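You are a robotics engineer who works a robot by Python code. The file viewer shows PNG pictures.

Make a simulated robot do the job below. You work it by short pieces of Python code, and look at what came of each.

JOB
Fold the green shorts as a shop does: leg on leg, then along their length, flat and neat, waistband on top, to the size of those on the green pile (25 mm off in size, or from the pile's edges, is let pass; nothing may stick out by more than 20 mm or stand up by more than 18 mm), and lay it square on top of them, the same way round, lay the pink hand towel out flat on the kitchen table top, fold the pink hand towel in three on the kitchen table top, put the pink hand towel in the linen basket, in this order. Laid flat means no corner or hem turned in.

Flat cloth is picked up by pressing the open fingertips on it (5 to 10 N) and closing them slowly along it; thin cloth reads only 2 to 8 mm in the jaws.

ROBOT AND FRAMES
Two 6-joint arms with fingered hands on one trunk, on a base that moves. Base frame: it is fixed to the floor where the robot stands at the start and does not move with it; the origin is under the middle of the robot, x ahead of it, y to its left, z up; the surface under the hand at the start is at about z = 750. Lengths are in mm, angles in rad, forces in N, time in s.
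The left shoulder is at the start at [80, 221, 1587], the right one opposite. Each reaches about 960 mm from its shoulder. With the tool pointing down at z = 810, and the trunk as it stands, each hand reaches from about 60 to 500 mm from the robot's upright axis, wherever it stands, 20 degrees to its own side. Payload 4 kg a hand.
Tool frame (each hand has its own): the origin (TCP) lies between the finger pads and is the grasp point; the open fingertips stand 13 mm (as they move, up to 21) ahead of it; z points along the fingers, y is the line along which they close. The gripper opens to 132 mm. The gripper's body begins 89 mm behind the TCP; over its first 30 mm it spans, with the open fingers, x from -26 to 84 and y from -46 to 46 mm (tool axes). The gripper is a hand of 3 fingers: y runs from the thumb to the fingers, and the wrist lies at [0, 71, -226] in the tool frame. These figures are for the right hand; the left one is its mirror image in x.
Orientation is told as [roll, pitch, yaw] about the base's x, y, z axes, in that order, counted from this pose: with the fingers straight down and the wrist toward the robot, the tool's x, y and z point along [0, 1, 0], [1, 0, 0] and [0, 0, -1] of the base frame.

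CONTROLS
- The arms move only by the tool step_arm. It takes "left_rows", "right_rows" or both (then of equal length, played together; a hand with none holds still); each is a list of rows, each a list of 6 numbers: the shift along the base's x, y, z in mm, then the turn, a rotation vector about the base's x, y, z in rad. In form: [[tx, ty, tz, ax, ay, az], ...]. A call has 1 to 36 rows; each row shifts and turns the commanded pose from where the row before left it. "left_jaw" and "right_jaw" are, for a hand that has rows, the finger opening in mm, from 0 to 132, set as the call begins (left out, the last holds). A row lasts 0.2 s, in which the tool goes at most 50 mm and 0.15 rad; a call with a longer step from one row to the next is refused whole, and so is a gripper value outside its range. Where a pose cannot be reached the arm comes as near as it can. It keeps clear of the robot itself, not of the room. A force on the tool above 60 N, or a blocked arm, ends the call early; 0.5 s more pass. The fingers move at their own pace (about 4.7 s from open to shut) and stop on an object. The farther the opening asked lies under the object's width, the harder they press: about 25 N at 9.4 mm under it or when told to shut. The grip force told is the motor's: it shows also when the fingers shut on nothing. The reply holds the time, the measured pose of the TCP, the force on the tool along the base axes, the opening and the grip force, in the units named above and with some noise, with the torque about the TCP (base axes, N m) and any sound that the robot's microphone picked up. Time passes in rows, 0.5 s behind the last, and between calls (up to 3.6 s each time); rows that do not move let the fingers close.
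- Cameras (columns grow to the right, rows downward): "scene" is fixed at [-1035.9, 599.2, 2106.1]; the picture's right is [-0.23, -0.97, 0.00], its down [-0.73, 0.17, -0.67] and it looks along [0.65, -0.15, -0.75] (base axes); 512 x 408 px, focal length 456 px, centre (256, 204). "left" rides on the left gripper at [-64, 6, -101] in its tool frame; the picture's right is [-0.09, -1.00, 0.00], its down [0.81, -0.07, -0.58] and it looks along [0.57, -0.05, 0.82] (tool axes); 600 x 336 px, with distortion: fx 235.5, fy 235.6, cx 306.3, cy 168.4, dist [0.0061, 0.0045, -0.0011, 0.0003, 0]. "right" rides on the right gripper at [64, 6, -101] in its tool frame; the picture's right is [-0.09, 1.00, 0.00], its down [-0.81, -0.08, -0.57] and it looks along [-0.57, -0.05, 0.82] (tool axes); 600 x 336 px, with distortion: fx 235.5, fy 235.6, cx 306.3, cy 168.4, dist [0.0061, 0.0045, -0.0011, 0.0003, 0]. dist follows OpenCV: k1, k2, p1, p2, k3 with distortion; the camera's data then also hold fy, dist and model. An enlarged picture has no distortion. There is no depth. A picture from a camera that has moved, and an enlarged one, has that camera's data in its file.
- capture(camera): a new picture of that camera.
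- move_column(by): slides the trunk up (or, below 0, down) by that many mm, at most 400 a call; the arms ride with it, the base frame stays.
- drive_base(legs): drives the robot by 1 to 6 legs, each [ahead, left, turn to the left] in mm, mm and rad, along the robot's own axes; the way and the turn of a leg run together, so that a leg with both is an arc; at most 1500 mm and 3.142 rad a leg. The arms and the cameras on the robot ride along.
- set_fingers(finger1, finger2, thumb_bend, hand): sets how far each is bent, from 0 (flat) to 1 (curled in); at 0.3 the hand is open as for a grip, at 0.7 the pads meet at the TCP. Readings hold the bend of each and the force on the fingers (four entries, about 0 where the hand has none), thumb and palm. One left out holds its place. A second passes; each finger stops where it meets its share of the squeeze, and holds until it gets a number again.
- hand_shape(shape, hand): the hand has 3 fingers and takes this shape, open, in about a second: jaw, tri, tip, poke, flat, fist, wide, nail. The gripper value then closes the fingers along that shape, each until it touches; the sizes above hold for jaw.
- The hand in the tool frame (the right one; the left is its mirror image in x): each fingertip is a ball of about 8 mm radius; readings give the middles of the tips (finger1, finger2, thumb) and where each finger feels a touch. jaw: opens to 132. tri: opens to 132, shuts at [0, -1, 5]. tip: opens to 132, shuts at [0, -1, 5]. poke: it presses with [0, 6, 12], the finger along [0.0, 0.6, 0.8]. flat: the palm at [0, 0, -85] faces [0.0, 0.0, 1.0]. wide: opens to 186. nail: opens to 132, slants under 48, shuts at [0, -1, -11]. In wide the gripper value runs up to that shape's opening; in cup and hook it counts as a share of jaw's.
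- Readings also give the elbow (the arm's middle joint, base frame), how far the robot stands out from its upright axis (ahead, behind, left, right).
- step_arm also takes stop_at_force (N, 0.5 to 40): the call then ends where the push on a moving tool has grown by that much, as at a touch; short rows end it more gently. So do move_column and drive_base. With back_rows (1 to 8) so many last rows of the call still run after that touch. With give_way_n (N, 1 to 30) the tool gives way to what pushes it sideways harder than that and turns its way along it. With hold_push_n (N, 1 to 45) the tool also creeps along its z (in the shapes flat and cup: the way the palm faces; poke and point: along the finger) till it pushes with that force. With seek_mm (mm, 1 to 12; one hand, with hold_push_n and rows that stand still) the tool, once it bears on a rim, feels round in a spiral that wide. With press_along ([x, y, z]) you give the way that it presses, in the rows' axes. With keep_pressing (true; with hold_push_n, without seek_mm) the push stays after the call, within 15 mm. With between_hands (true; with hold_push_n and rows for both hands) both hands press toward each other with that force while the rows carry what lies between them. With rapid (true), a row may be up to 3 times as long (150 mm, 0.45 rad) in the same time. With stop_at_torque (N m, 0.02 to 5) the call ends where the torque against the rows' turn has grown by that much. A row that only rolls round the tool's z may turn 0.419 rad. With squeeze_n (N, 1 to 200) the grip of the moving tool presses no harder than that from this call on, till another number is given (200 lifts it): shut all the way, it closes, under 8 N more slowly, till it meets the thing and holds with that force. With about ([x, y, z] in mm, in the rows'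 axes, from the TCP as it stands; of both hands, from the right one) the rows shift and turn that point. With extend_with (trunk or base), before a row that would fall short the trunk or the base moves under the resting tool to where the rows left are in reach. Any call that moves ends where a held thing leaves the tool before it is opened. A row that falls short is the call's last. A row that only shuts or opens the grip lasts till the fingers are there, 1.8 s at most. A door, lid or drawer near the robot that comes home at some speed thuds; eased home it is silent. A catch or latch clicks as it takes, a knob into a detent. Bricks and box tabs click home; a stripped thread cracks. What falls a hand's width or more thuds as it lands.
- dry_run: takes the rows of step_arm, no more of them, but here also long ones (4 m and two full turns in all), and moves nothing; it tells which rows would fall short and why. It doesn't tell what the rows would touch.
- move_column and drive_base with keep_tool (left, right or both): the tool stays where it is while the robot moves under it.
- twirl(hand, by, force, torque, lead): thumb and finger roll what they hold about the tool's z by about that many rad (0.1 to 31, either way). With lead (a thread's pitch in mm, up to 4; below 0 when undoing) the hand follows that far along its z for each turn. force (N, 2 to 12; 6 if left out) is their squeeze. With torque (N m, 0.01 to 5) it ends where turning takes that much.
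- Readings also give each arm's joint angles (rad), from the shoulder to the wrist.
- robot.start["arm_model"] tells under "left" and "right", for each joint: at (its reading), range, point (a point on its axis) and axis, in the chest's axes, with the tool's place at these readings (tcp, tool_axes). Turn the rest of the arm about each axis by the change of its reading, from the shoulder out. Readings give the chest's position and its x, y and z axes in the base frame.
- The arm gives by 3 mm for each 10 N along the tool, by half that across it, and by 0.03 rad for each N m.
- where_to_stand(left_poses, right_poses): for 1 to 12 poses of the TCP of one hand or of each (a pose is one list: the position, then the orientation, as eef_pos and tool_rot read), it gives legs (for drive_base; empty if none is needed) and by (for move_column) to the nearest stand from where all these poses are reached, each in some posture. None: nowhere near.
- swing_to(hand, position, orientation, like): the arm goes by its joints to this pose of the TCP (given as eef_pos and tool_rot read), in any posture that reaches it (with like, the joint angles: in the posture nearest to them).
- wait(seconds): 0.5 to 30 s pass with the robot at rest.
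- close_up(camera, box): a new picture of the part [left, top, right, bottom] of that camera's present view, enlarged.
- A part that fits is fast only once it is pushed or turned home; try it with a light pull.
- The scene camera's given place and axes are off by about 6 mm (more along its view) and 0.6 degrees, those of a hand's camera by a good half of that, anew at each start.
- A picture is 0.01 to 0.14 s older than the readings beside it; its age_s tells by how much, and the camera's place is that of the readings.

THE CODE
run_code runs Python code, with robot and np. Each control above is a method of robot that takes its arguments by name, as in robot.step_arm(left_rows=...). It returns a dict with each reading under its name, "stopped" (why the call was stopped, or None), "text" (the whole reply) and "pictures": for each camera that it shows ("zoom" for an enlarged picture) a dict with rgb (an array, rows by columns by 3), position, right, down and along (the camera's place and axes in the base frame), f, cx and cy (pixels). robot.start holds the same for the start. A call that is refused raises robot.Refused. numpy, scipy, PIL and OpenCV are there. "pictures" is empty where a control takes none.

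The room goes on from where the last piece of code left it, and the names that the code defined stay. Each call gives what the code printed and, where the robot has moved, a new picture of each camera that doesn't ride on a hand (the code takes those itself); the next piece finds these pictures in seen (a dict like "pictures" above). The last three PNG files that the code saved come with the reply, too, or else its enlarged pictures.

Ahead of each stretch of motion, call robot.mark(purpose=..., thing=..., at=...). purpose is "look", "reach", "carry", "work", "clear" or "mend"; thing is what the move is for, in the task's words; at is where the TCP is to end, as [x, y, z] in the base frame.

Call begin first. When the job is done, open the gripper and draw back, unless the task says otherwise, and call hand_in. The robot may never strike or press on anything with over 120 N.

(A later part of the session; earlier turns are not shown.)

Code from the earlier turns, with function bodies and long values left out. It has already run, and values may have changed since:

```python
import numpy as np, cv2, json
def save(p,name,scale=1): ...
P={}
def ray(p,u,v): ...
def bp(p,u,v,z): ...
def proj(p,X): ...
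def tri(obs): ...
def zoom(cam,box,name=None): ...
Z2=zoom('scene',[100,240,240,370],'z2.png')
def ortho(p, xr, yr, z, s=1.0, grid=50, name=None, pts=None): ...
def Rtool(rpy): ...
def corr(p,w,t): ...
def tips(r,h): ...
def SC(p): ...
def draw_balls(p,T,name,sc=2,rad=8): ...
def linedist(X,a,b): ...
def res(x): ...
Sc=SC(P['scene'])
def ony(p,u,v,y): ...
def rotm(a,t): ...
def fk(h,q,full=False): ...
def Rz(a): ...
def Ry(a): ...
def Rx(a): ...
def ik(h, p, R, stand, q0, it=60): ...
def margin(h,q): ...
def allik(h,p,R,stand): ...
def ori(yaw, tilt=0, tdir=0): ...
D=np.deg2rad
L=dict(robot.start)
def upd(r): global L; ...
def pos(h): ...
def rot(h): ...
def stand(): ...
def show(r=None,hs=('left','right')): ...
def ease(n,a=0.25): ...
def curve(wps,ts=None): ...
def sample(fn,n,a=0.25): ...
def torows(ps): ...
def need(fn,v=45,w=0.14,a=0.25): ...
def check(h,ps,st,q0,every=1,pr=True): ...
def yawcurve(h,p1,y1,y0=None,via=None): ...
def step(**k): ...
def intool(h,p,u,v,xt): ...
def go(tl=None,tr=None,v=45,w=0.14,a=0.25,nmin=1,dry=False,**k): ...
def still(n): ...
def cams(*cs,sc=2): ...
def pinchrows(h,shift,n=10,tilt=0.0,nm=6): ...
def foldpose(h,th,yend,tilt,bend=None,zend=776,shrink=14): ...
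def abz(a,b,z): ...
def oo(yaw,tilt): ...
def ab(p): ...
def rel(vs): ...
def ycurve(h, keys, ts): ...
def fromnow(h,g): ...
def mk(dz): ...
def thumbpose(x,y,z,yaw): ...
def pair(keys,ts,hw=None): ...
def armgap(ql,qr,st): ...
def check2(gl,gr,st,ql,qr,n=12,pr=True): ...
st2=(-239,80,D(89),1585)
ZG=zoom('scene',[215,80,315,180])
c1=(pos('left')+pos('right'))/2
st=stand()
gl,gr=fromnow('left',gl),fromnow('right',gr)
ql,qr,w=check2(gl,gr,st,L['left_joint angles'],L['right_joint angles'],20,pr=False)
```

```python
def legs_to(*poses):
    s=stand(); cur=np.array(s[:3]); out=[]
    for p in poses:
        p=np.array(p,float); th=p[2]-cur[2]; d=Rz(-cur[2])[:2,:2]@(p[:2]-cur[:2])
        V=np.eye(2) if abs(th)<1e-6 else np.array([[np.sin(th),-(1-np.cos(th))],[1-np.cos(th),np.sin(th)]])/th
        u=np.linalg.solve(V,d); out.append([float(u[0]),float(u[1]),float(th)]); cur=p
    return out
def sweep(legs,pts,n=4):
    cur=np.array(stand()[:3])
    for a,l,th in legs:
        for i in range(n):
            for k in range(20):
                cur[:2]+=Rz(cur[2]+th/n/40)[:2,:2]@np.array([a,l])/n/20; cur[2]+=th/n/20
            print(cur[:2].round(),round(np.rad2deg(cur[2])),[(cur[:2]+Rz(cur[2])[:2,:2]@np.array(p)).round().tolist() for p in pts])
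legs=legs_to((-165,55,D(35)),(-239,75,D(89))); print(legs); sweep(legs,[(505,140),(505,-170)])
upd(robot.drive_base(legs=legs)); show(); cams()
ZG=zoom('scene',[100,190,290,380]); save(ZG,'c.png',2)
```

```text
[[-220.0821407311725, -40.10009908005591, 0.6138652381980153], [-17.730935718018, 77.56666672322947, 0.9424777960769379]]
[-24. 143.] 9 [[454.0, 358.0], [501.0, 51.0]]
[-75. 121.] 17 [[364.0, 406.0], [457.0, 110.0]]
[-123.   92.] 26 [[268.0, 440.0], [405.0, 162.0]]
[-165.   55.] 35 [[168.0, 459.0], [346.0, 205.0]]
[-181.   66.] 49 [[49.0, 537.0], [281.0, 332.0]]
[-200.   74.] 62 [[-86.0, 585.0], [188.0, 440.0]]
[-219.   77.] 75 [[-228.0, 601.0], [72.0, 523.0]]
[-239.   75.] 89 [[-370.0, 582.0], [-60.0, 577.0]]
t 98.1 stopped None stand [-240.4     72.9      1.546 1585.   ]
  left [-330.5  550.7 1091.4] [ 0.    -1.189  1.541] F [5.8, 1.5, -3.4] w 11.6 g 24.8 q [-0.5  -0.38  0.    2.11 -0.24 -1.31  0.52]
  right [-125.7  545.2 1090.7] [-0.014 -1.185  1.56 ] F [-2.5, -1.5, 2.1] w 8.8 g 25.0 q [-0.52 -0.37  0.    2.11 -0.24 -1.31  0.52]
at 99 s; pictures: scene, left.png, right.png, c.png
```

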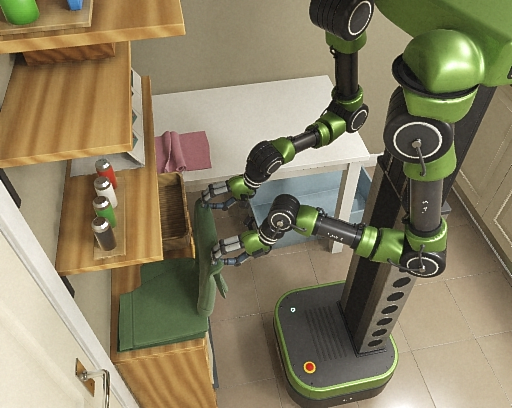

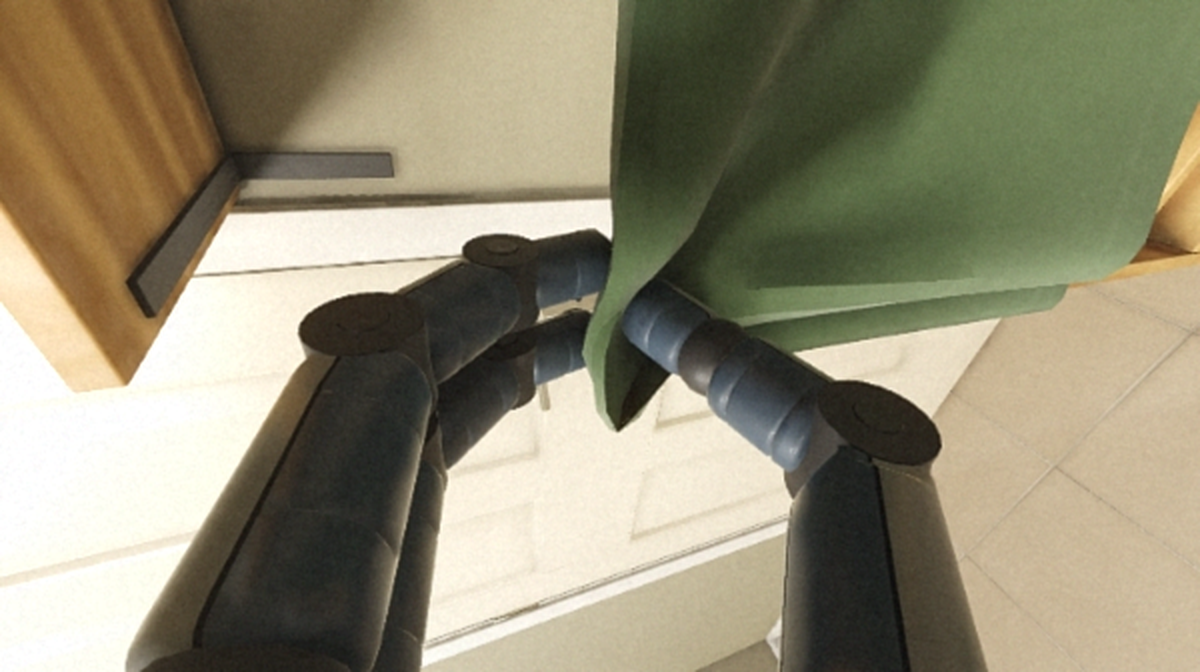

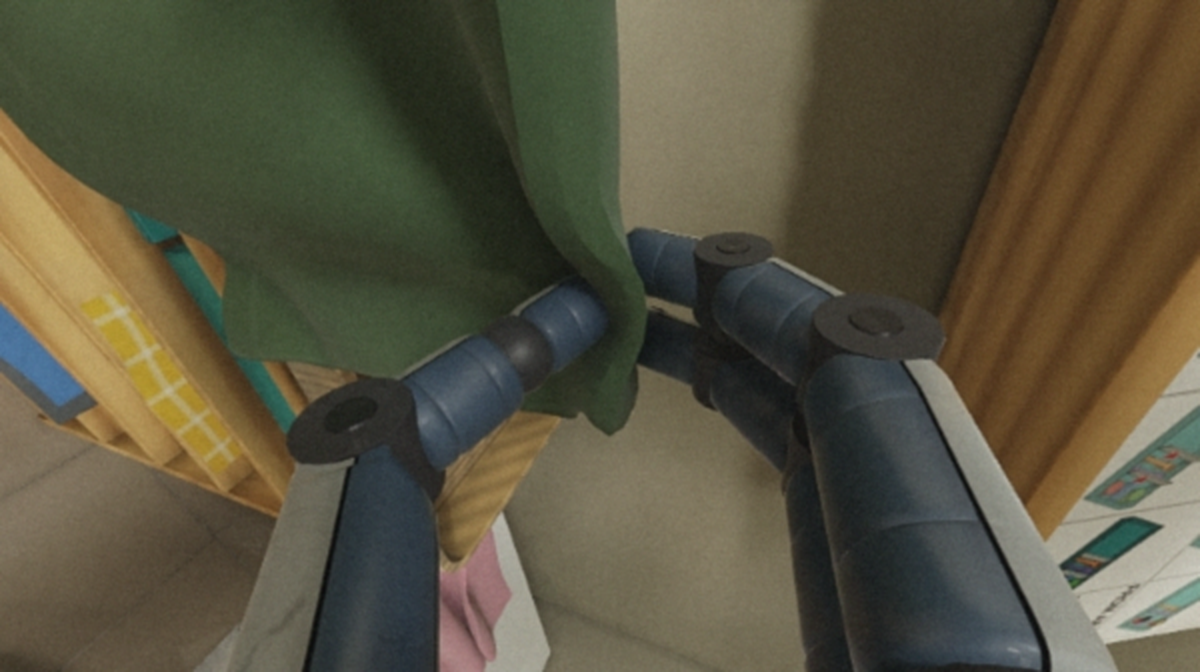

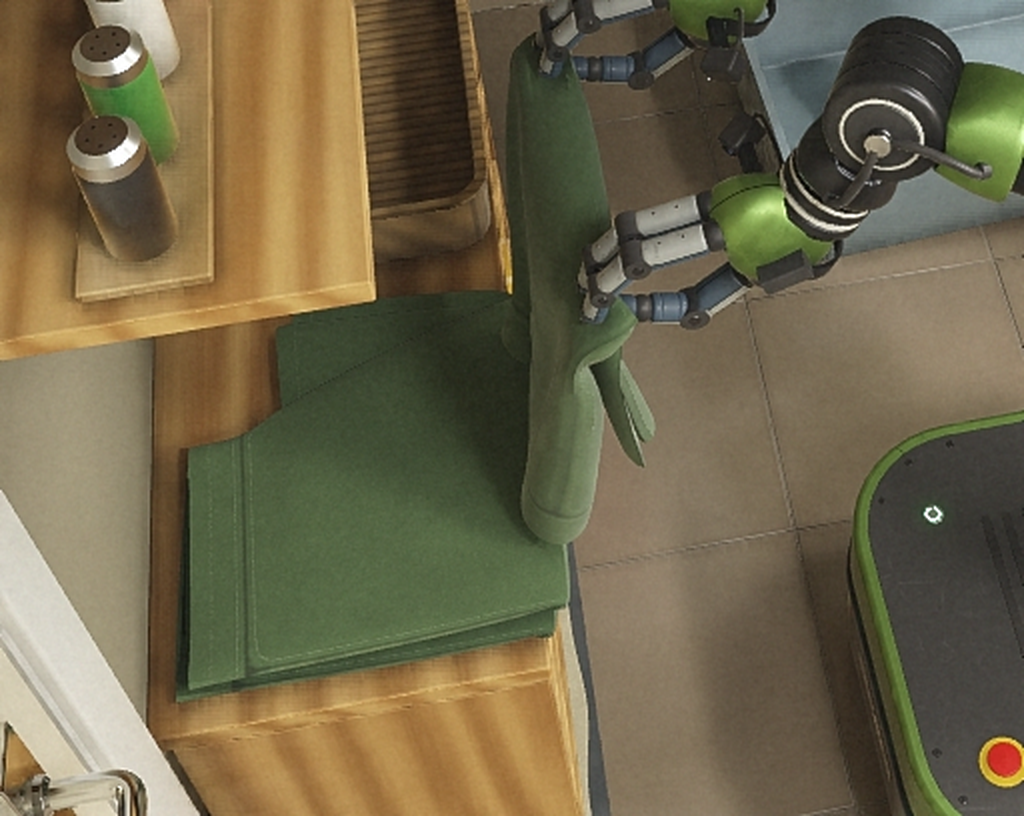

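```python
G=SC(ZG)
print('shelf corner bottom',tri([(P['left'],63.5,193),(G,187,151)]),'top',tri([(P['left'],34,195),(G,186,141.5)]))
print('shelf back bottom',tri([(P['left'],112,103),(Sc,57.5,276)]))
ZH=zoom('left',[500,60,600,170]); save(ZH,'a.png',2)
ZI=zoom('right',[60,60,300,300]); save(ZI,'b.png',2)
ZJ=zoom('scene',[100,230,240,380]); save(ZJ,'c.png',2)
```

```text
shelf corner bottom (array([-416.03275121,  675.33193316, 1254.75186539]), [2.0, 2.0]) top (array([-413.96053227,  673.89411404, 1270.51838316]), [3.0, 3.0])
shelf back bottom (array([-412.87885376,  900.45199555, 1266.08407927]), [1.4, 1.4])
at 99 s; pictures: a.png, b.png, c.png
```

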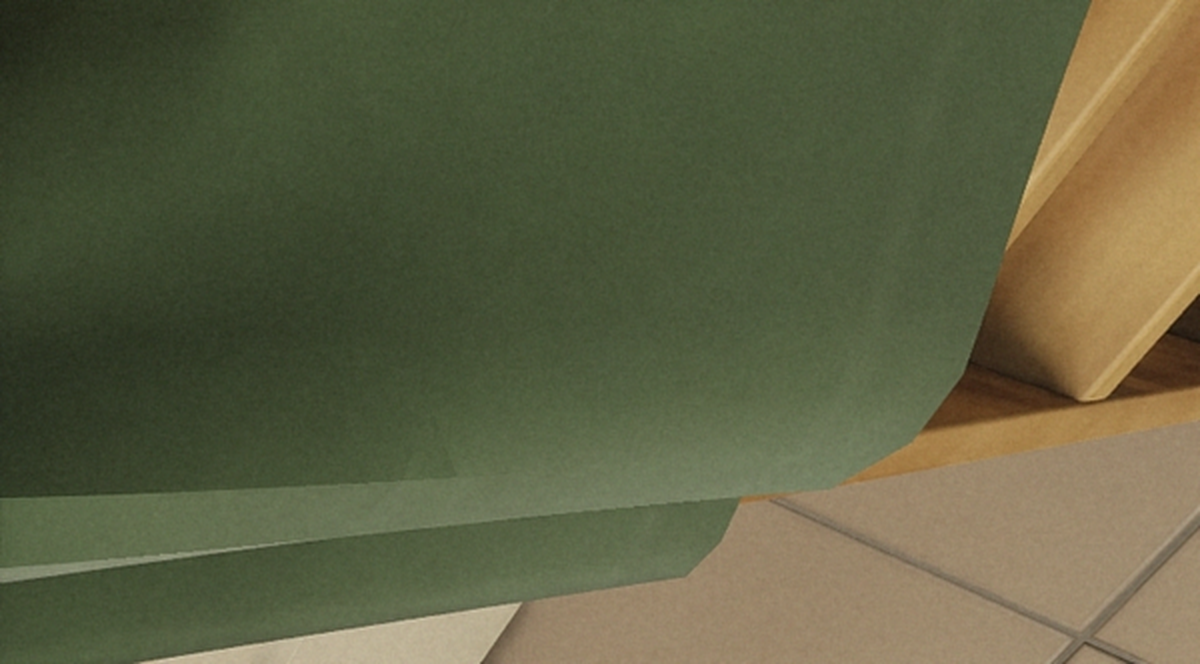

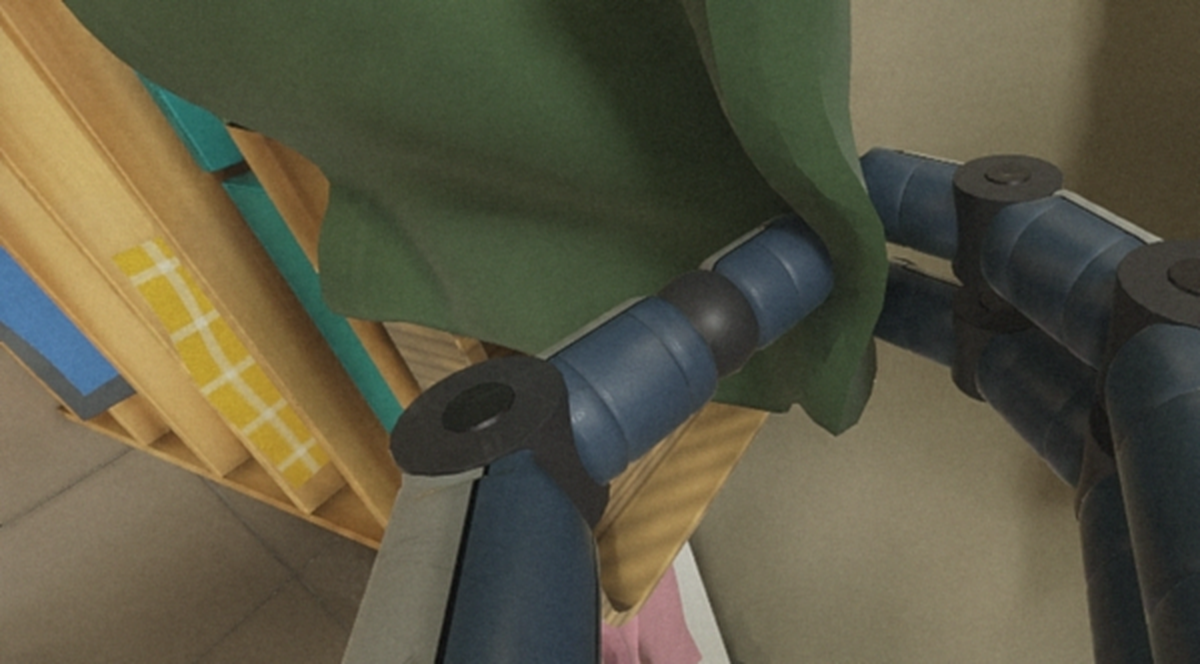

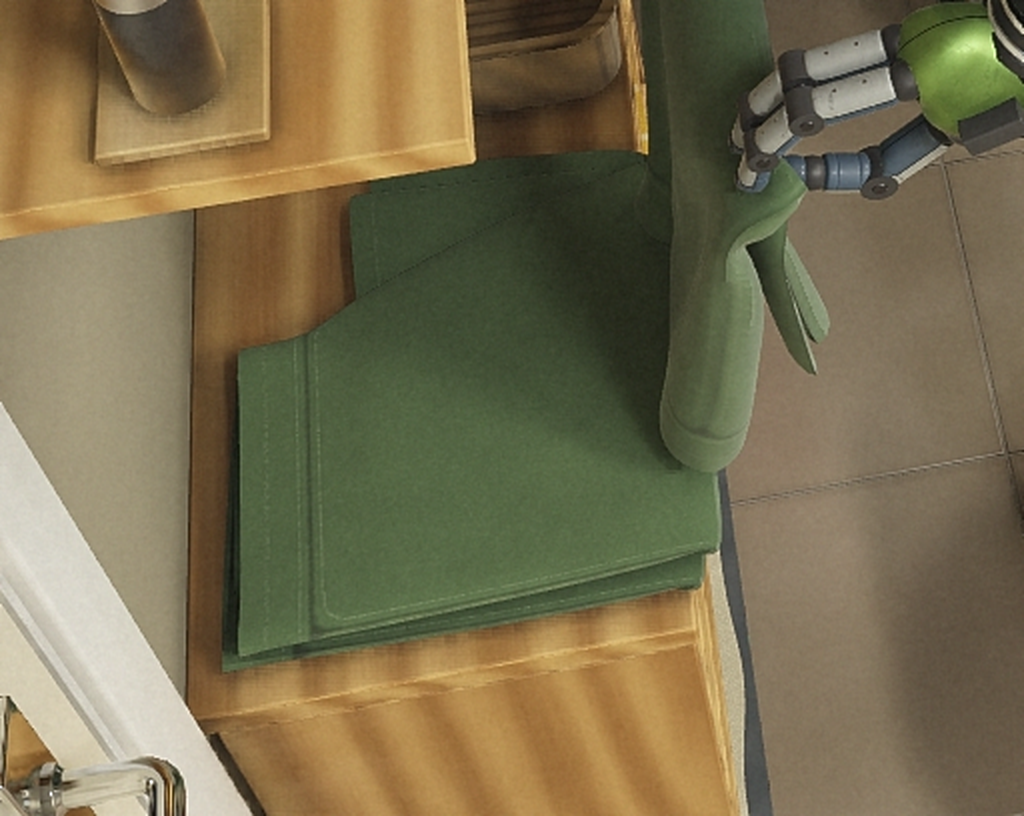

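```python
ZI=zoom('right',[70,100,160,215]); save(ZI,'a.png',2)
# sideboard front top edge in the scene: y as a function of x for assumed heights
for z in(740,770):
    print(z,bp(SC(ZJ),348,314,z).round(),bp(SC(ZJ),317,70,z).round(),bp(SC(ZJ),311,20,z).round())
for z in (730,750,770,790):
    a=bp(SC(ZJ),348,314,z); b=bp(SC(ZJ),317,70,z)
    print(z,[(proj(ZI,a+(b-a)*t)[0]*2).round().tolist() for t in(0.9,1.05,1.2,1.4)])
```

```text
740 [-399.  626.  740.] [-50. 614. 740.] [ 35. 610. 740.]
770 [-413.  626.  770.] [-72. 613. 770.] [ 12. 610. 770.]
730 [[432.0, 141.0], [555.0, 328.0], [659.0, 487.0], [775.0, 663.0]]
750 [[444.0, 93.0], [570.0, 291.0], [675.0, 457.0], [793.0, 641.0]]
770 [[457.0, 41.0], [586.0, 249.0], [694.0, 424.0], [812.0, 616.0]]
790 [[471.0, -18.0], [604.0, 203.0], [713.0, 387.0], [834.0, 589.0]]
at 99 s; pictures: a.png
```

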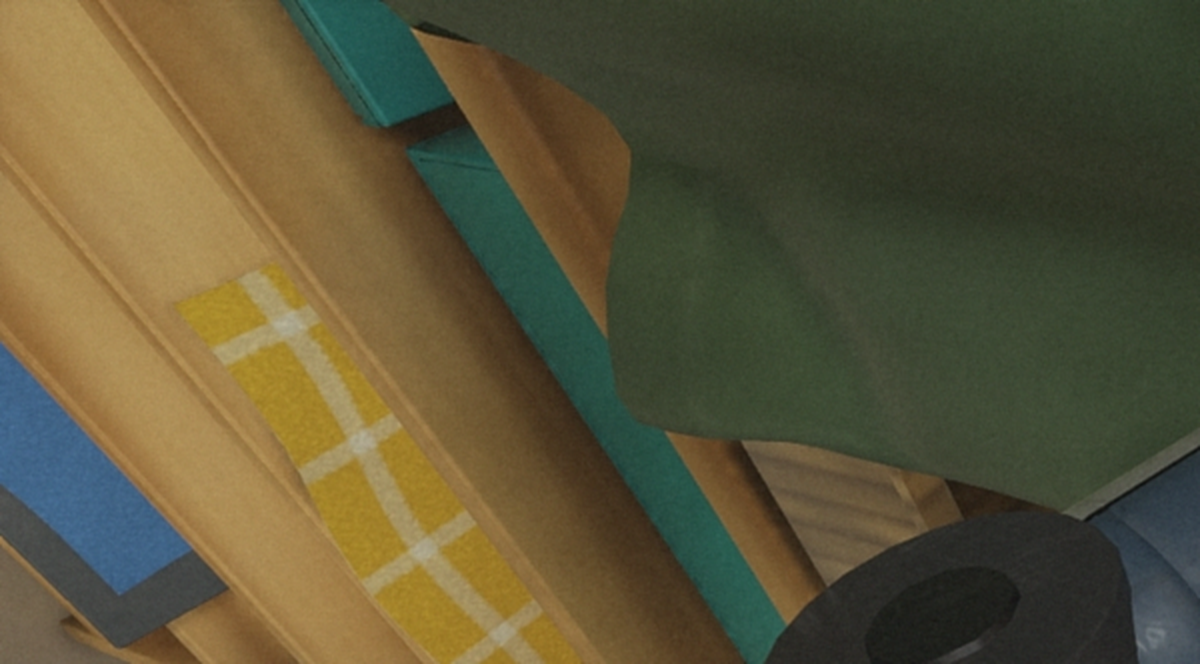

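```python
J=SC(ZJ)
def onx(p,u,v,x):
    o,d=ray(p,u,v); return o+d*(x-o[0])/d[0]
print('left tips predicted',[(proj(J,t)[0]*2).round() for t in tips(L,'left')])
for x in(-350,-365,-375): print('wb bottom',onx(J,355,236,x).round(),'wall side',onx(J,330,212,x+25).round(),'room side',onx(J,374,215,x+25).round())
print('hem inner corners',tri([(J,408,187),(P['left'],523,156)]),tri([(J,413,170),(P['left'],558,140)]))
print('ridge end',tri([(J,363,140),(P['left'],309,215)]), tri([(J,398,105),(P['left'],309,215)]))
ZP=793
for n_,(u,v,z) in dict(wbout=(99,170,ZP),wbin=(99,346,ZP),foldin=(376,286,ZP-3),foldout=(346,58,ZP-3),hemout=(163,81,ZP-7),lowwb=(90,356,ZP-20),lowfold=(366,305,ZP-20)).items(): print(n_,bp(SC(Z2),u,v,z).round())
```

```text
left tips predicted [array([744., 137.]), array([753., 177.]), array([771., 173.])]
wb bottom [-350.  602.  828.] wall side [-325.  625.  848.] room side [-325.  577.  821.]
wb bottom [-365.  602.  856.] wall side [-340.  625.  875.] room side [-340.  577.  848.]
wb bottom [-375.  602.  875.] wall side [-350.  624.  893.] room side [-350.  578.  866.]
hem inner corners (array([-349.48266552,  538.01128514,  911.0789457 ]), [1.3, 1.3]) (array([-329.92728539,  527.81482408,  910.02695415]), [0.3, 0.3])
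ridge end (array([-389.67139767,  573.85763178, 1077.46670697]), [5.8, 5.8]) (array([-361.46418763,  539.79837369, 1090.25550559]), [1.1, 1.1])
wbout [-185.  866.  793.]
wbin [-380.  873.  793.]
foldin [-379.  605.  790.]
foldout [-103.  593.  790.]
hemout [-83. 794. 786.]
lowwb [-378.  886.  773.]
lowfold [-388.  618.  773.]
at 99 s; pictures: none, as the robot has not moved
```

```python
HW=102.0; PH=88.7
def cpt(y,h,tilt): return [-244+(y-618)/np.tan(D(PH)),y,ZP+h,PH,tilt]
def nowkey(tilt):
    c=(pos('left')+pos('right'))/2; d=pos('left')-pos('right'); return [*c,np.rad2deg(np.arctan2(d[1],d[0])-np.pi/2)%360,tilt]
def pmove(keys,tilt0,ts=None,**k):
    keys=[nowkey(tilt0)]+keys
    if ts is None:
        K=np.array(keys); ts=np.r_[0,np.cumsum(np.linalg.norm(np.diff(K[:,:3],axis=0),axis=1))]; ts/=ts[-1]
    gl,gr=pair(keys,ts); gl,gr=fromnow('left',gl),fromnow('right',gr)
    ql,qr=L['left_joint angles'],L['right_joint angles']; m=1e9
    for s in np.linspace(0,1,15):
        for h,g,q in(('left',gl,ql),('right',gr,qr)):
            q,e,_,pts=ik(h,*g(s),stand(),q); w=pts[5]
            m=min(m,np.hypot(max(0,672-0.04*(w[0]+415)-w[1]),max(0,1254-w[2])))
    print('wrist to shelf',round(m))
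    assert m>75
    return go(gl,gr,**k)
print(nowkey(68))
robot.mark(purpose='carry',thing='green shorts',at=[-346,621,810])
pmove([cpt(690,280,78),cpt(818,262,80)],68,v=24,a=0.35); show()
def side(name='c.png'):
    global ZJ,J
    ZJ=zoom('scene',[100,235,235,375]); J=SC(ZJ); save(ZJ,name,2)
cams(); side()
```

```text
[np.float64(-228.1), np.float64(547.95), np.float64(1091.0500000000002), np.float64(88.46166473678542), 68]
wrist to shelf 106
t 102.9 stopped None stand [-240.4     72.9      1.546 1585.   ]
  left [-342.   821.  1054.3] [-0.021 -1.389  1.567] F [4.9, 2.2, -2.6] w 11.2 g 25.2 q [-0.22  0.24  0.    1.26 -0.19 -0.82  0.3 ]
  right [-138.7  816.  1054.7] [-0.009 -1.394  1.557] F [-0.7, -2.0, 1.9] w 8.8 g 25.3 q [-0.3   0.27  0.    1.21 -0.26 -0.82  0.4 ]
at 104 s; pictures: scene, left.png, right.png, c.png
```

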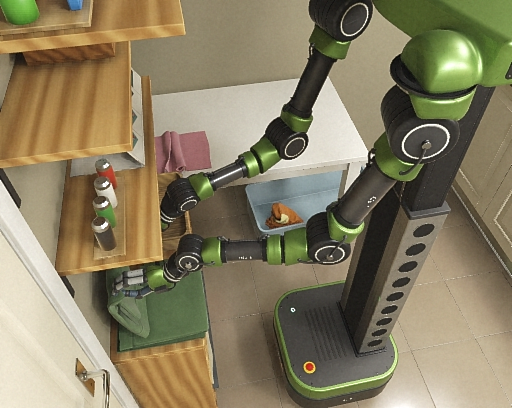

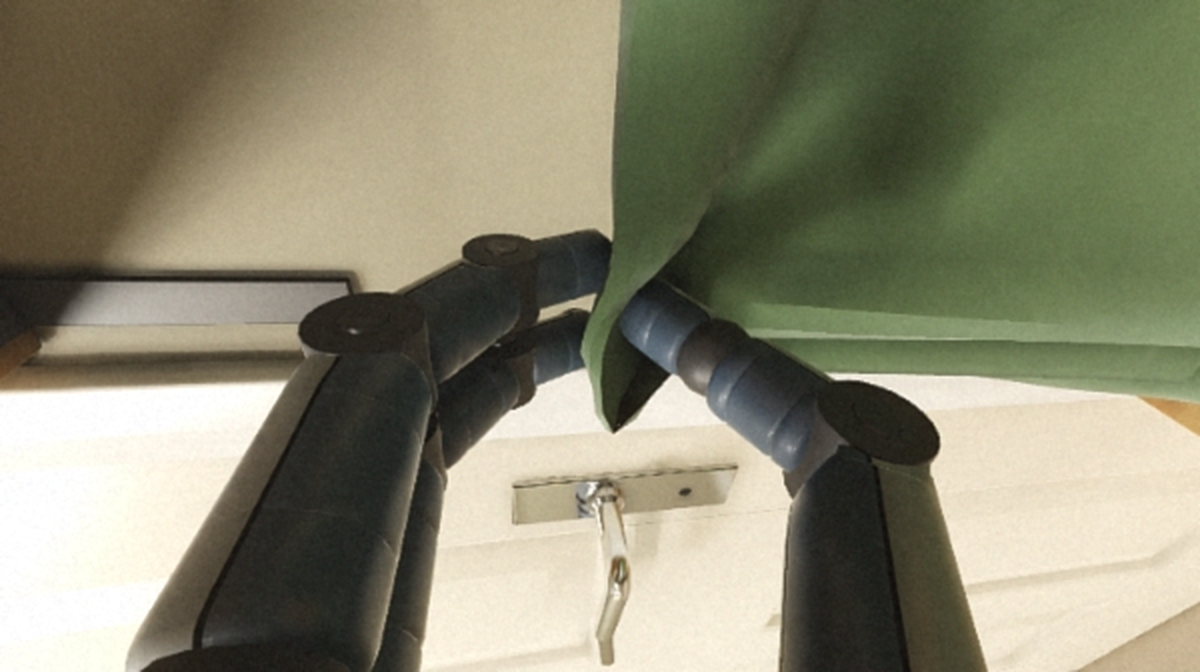

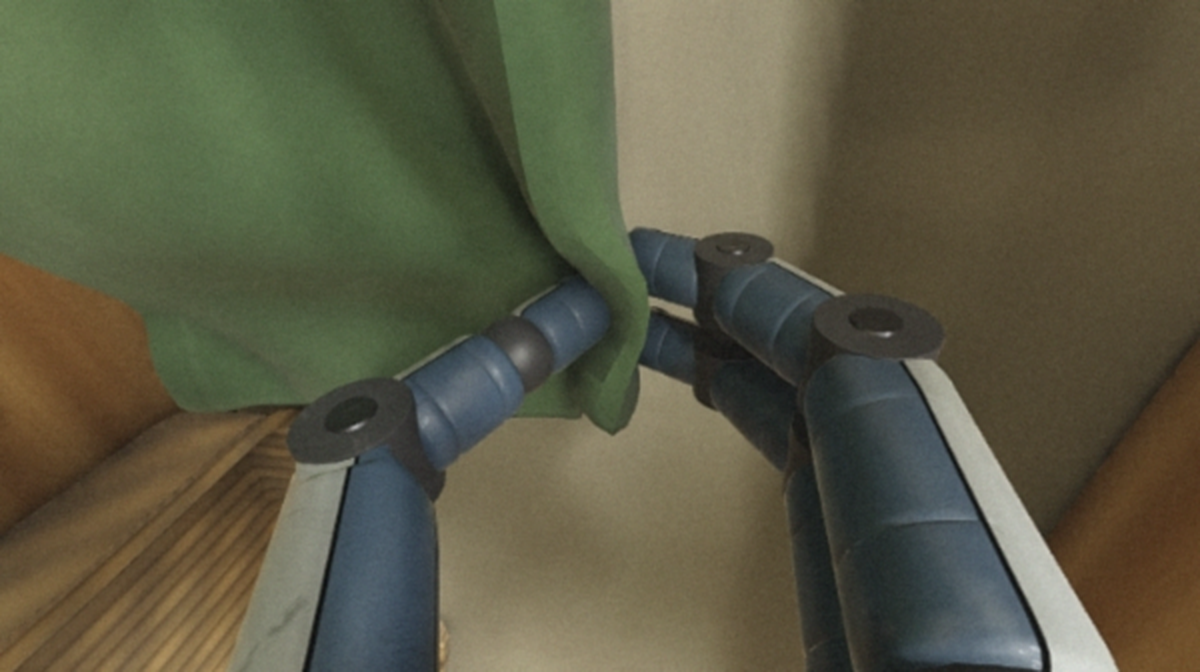

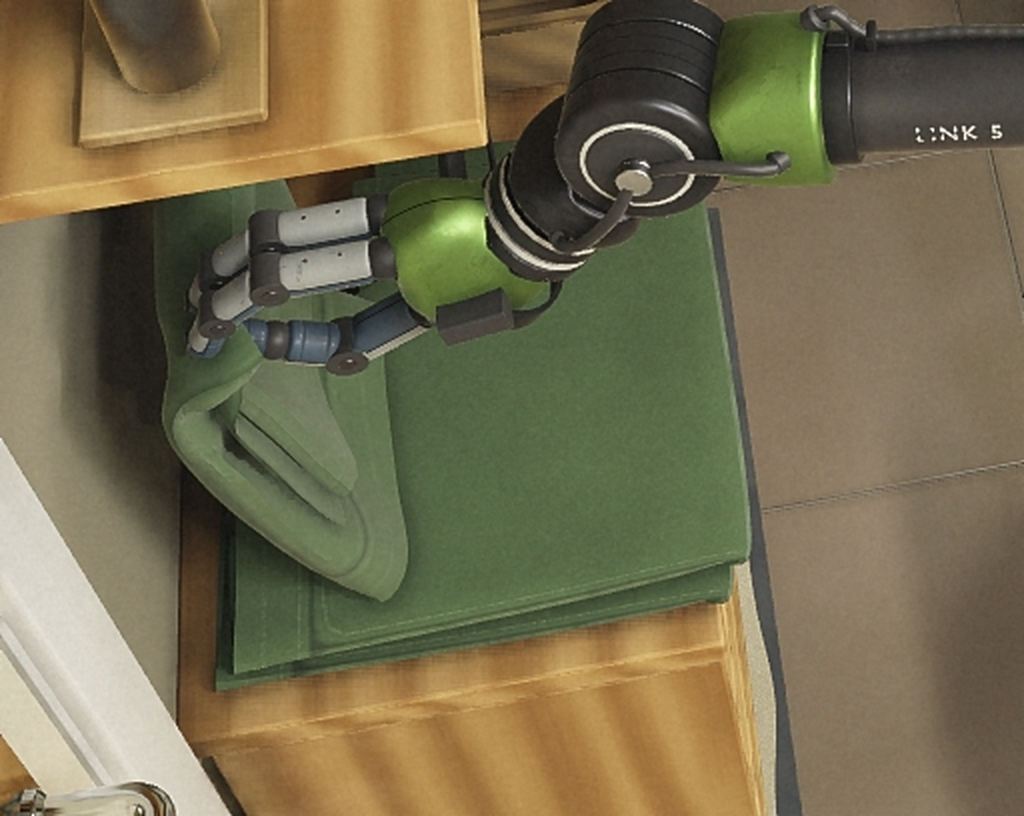

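```python
print([ (z,bp(J,192,300,z).round()) for z in(790,805,820)])
robot.mark(purpose='mend',thing='green shorts',at=[-342,821,1088])
pmove([cpt(818,296,82)],80,v=8,a=0.3); show()
cams(); side()
```

```text
[(790, array([-357.,  795.,  790.])), (805, array([-364.,  793.,  805.])), (820, array([-372.,  791.,  820.]))]
wrist to shelf 87
t 105.7 stopped None stand [-240.4     72.9      1.546 1585.   ]
  left [-341.4  820.4 1088.7] [ 0.004 -1.436  1.546] F [6.1, 3.1, -2.8] w 11.2 g 25.3 q [-0.22  0.21  0.    1.36 -0.2  -0.86  0.3 ]
  right [-137.4  815.5 1088.2] [ 0.002 -1.431  1.548] F [-1.8, -0.8, 1.5] w 8.8 g 24.9 q [-0.3   0.24  0.    1.32 -0.26 -0.87  0.38]
at 107 s; pictures: scene, left.png, right.png, c.png
```

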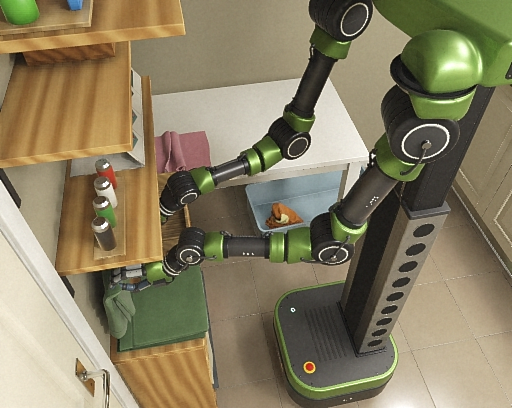

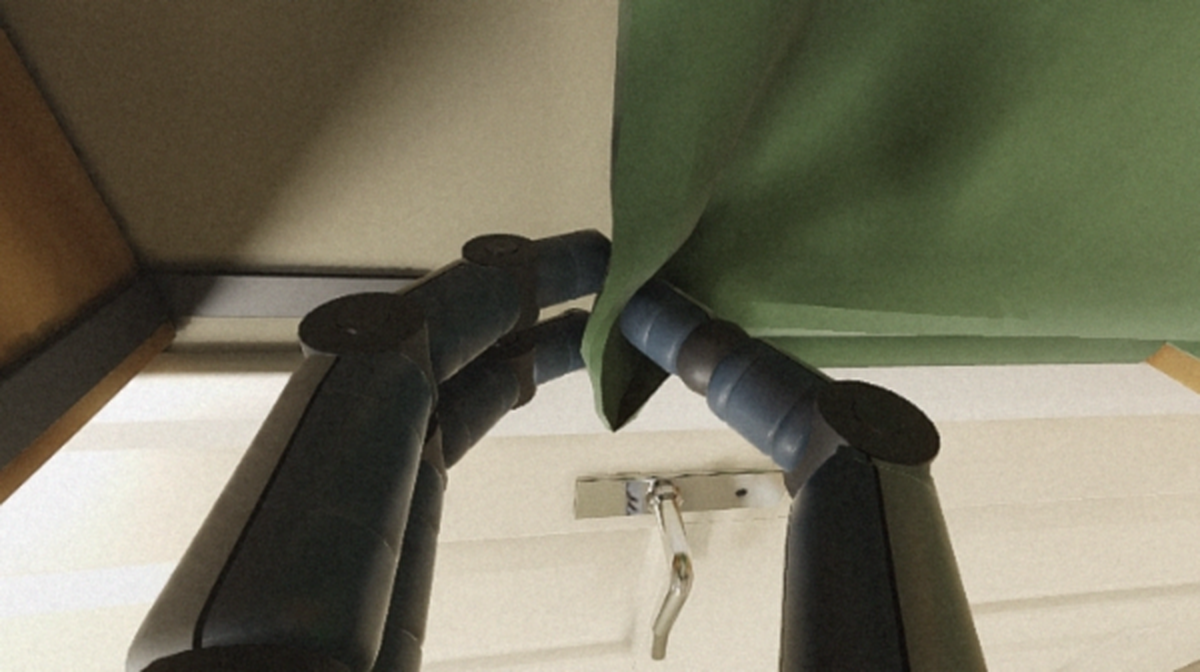

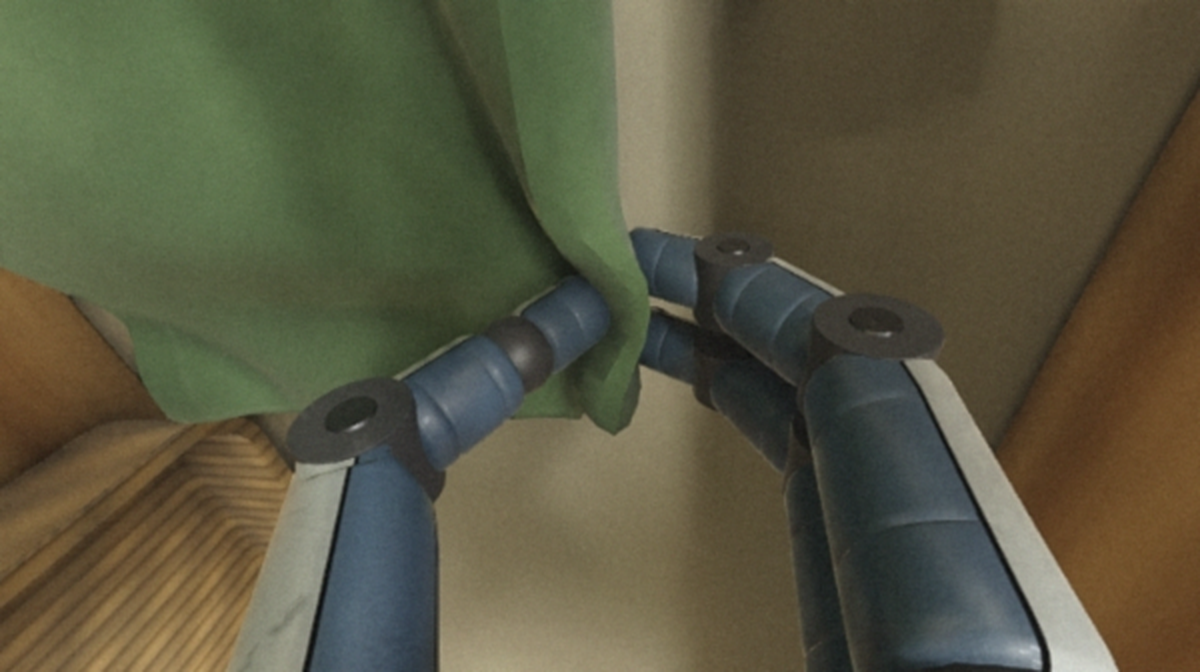

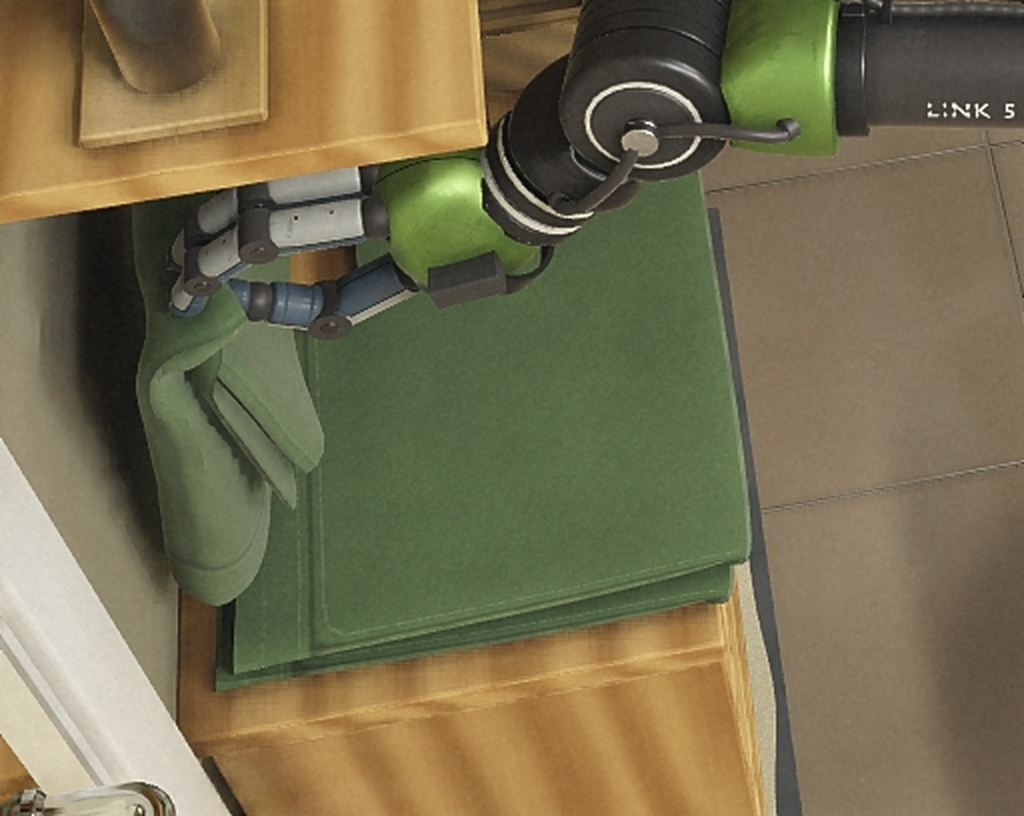

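```python
ZH=zoom('left',[540,145,600,205]); save(ZH,'a.png',2)
ZK=zoom('scene',[100,325,150,370]); save(ZK,'b.png',2)
ZI=zoom('right',[0,110,150,260]); save(ZI,'c.png',2)
for x in(-345,-355,-365,-375): print('wb bottom',onx(J,110,302,x).round())
```

```text
wb bottom [-345.  877.  802.]
wb bottom [-355.  873.  820.]
wb bottom [-365.  869.  839.]
wb bottom [-375.  865.  858.]
at 108 s; pictures: a.png, b.png, c.png
```

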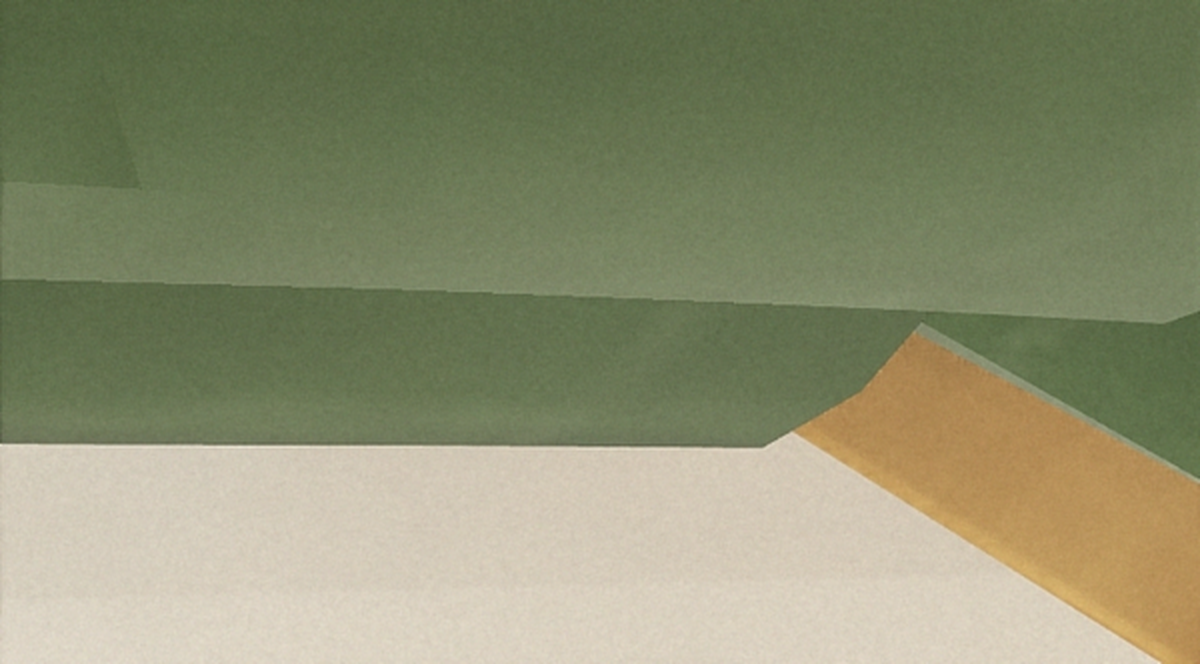

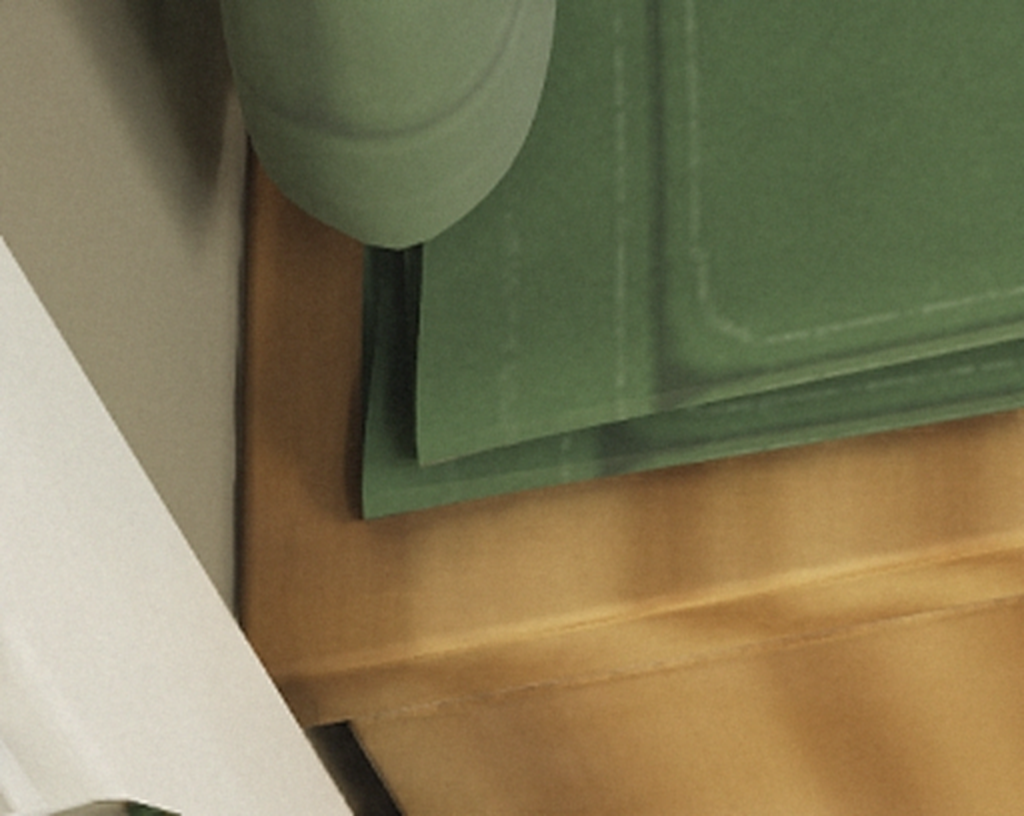

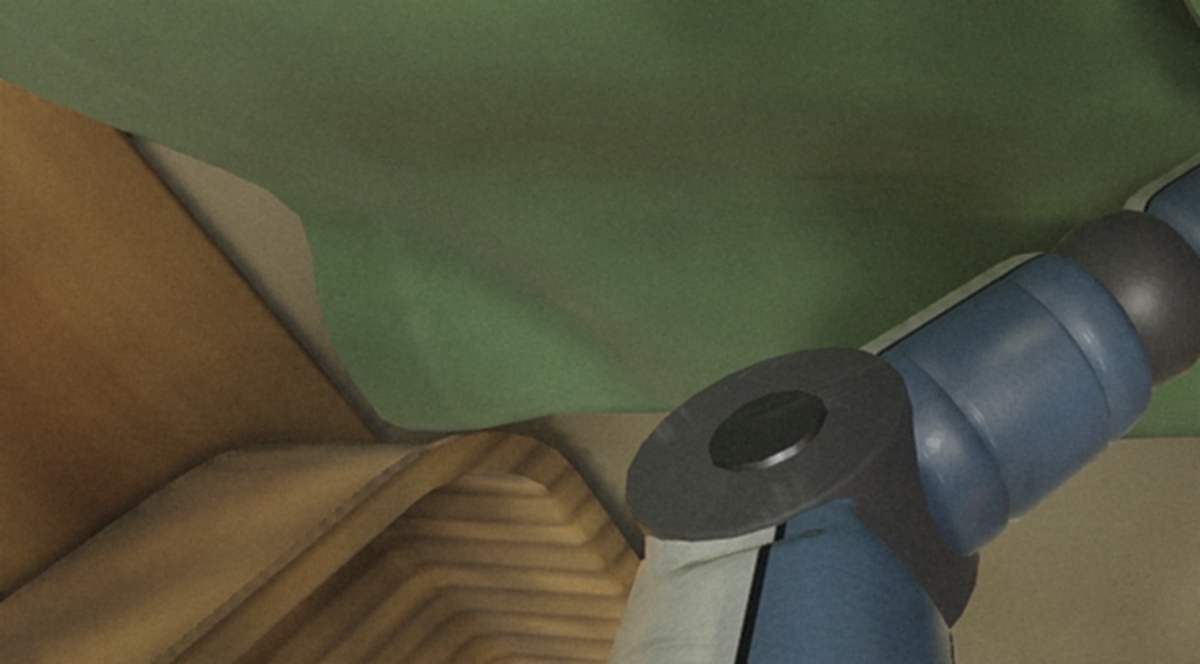

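```python
def plane(p,a,b):
    o,d1=ray(p,*a); _,d2=ray(p,*b); n=np.cross(d1,d2); return o,n/np.linalg.norm(n)
def hit(p,uv,pl):
    o,d=ray(p,*uv); return o+d*((pl[0]-o)@pl[1])/(d@pl[1])
K=SC(ZK)
for nm,sa,sb,la,lb in(('sideboard',(145,338.5),(510,269),(397,216),(580,330)),('pile top',(210,232),(510,161),(460,162.5),(600,241)),('pile low',(182,259),(510,203),(460,162.5),(600,241))):
    pl=plane(K,sa,sb); print(nm,hit(ZH,la,pl).round(),hit(ZH,lb,pl).round())
print('hem corners',tri([(J,146,254),(ZH,381,223)]),tri([(J,153,236),(ZH,582,161)]))
print('left tips predicted',[(proj(J,t)[0]*2).round() for t in tips(L,'left')])
```

```text
sideboard [-408.  878.  782.] [-409.  847.  782.]
pile top [-387.  866.  804.] [-387.  845.  805.]
pile low [-390.  870.  795.] [-391.  849.  794.]
hem corners (array([-359.44102883,  817.70379658,  908.85589969]), [0.5, 0.5]) (array([-342.79662674,  808.61871648,  910.42519513]), [1.6, 1.6])
left tips predicted [array([184., 254.]), array([186., 301.]), array([208., 298.])]
at 108 s; pictures: none, as the robot has not moved
```

```python
ZP=806
def cpt(y,h,tilt): return [-250.5+(y-604)/np.tan(D(PH)),y,ZP+h,PH,tilt]
robot.mark(purpose='carry',thing='green shorts',at=[-353,606,826])
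pmove([cpt(822,266,81),cpt(816,255,80),cpt(798,240,80)],82,v=8,a=0.25); show()
cams(); side()
```

```text
wrist to shelf 87
t 110.2 stopped None stand [-240.4     72.9      1.546 1585.   ]
  left [-347.9  800.1 1046.6] [ 0.035 -1.4    1.512] F [6.3, 2.8, -1.8] w 11.2 g 25.2 q [-0.22  0.18  0.    1.31 -0.2  -0.81  0.31]
  right [-144.2  795.7 1046.1] [ 0.004 -1.393  1.545] F [-1.0, -1.1, 2.4] w 8.8 g 25.1 q [-0.32  0.22  0.    1.25 -0.27 -0.82  0.43]
at 112 s; pictures: scene, left.png, right.png, c.png
```

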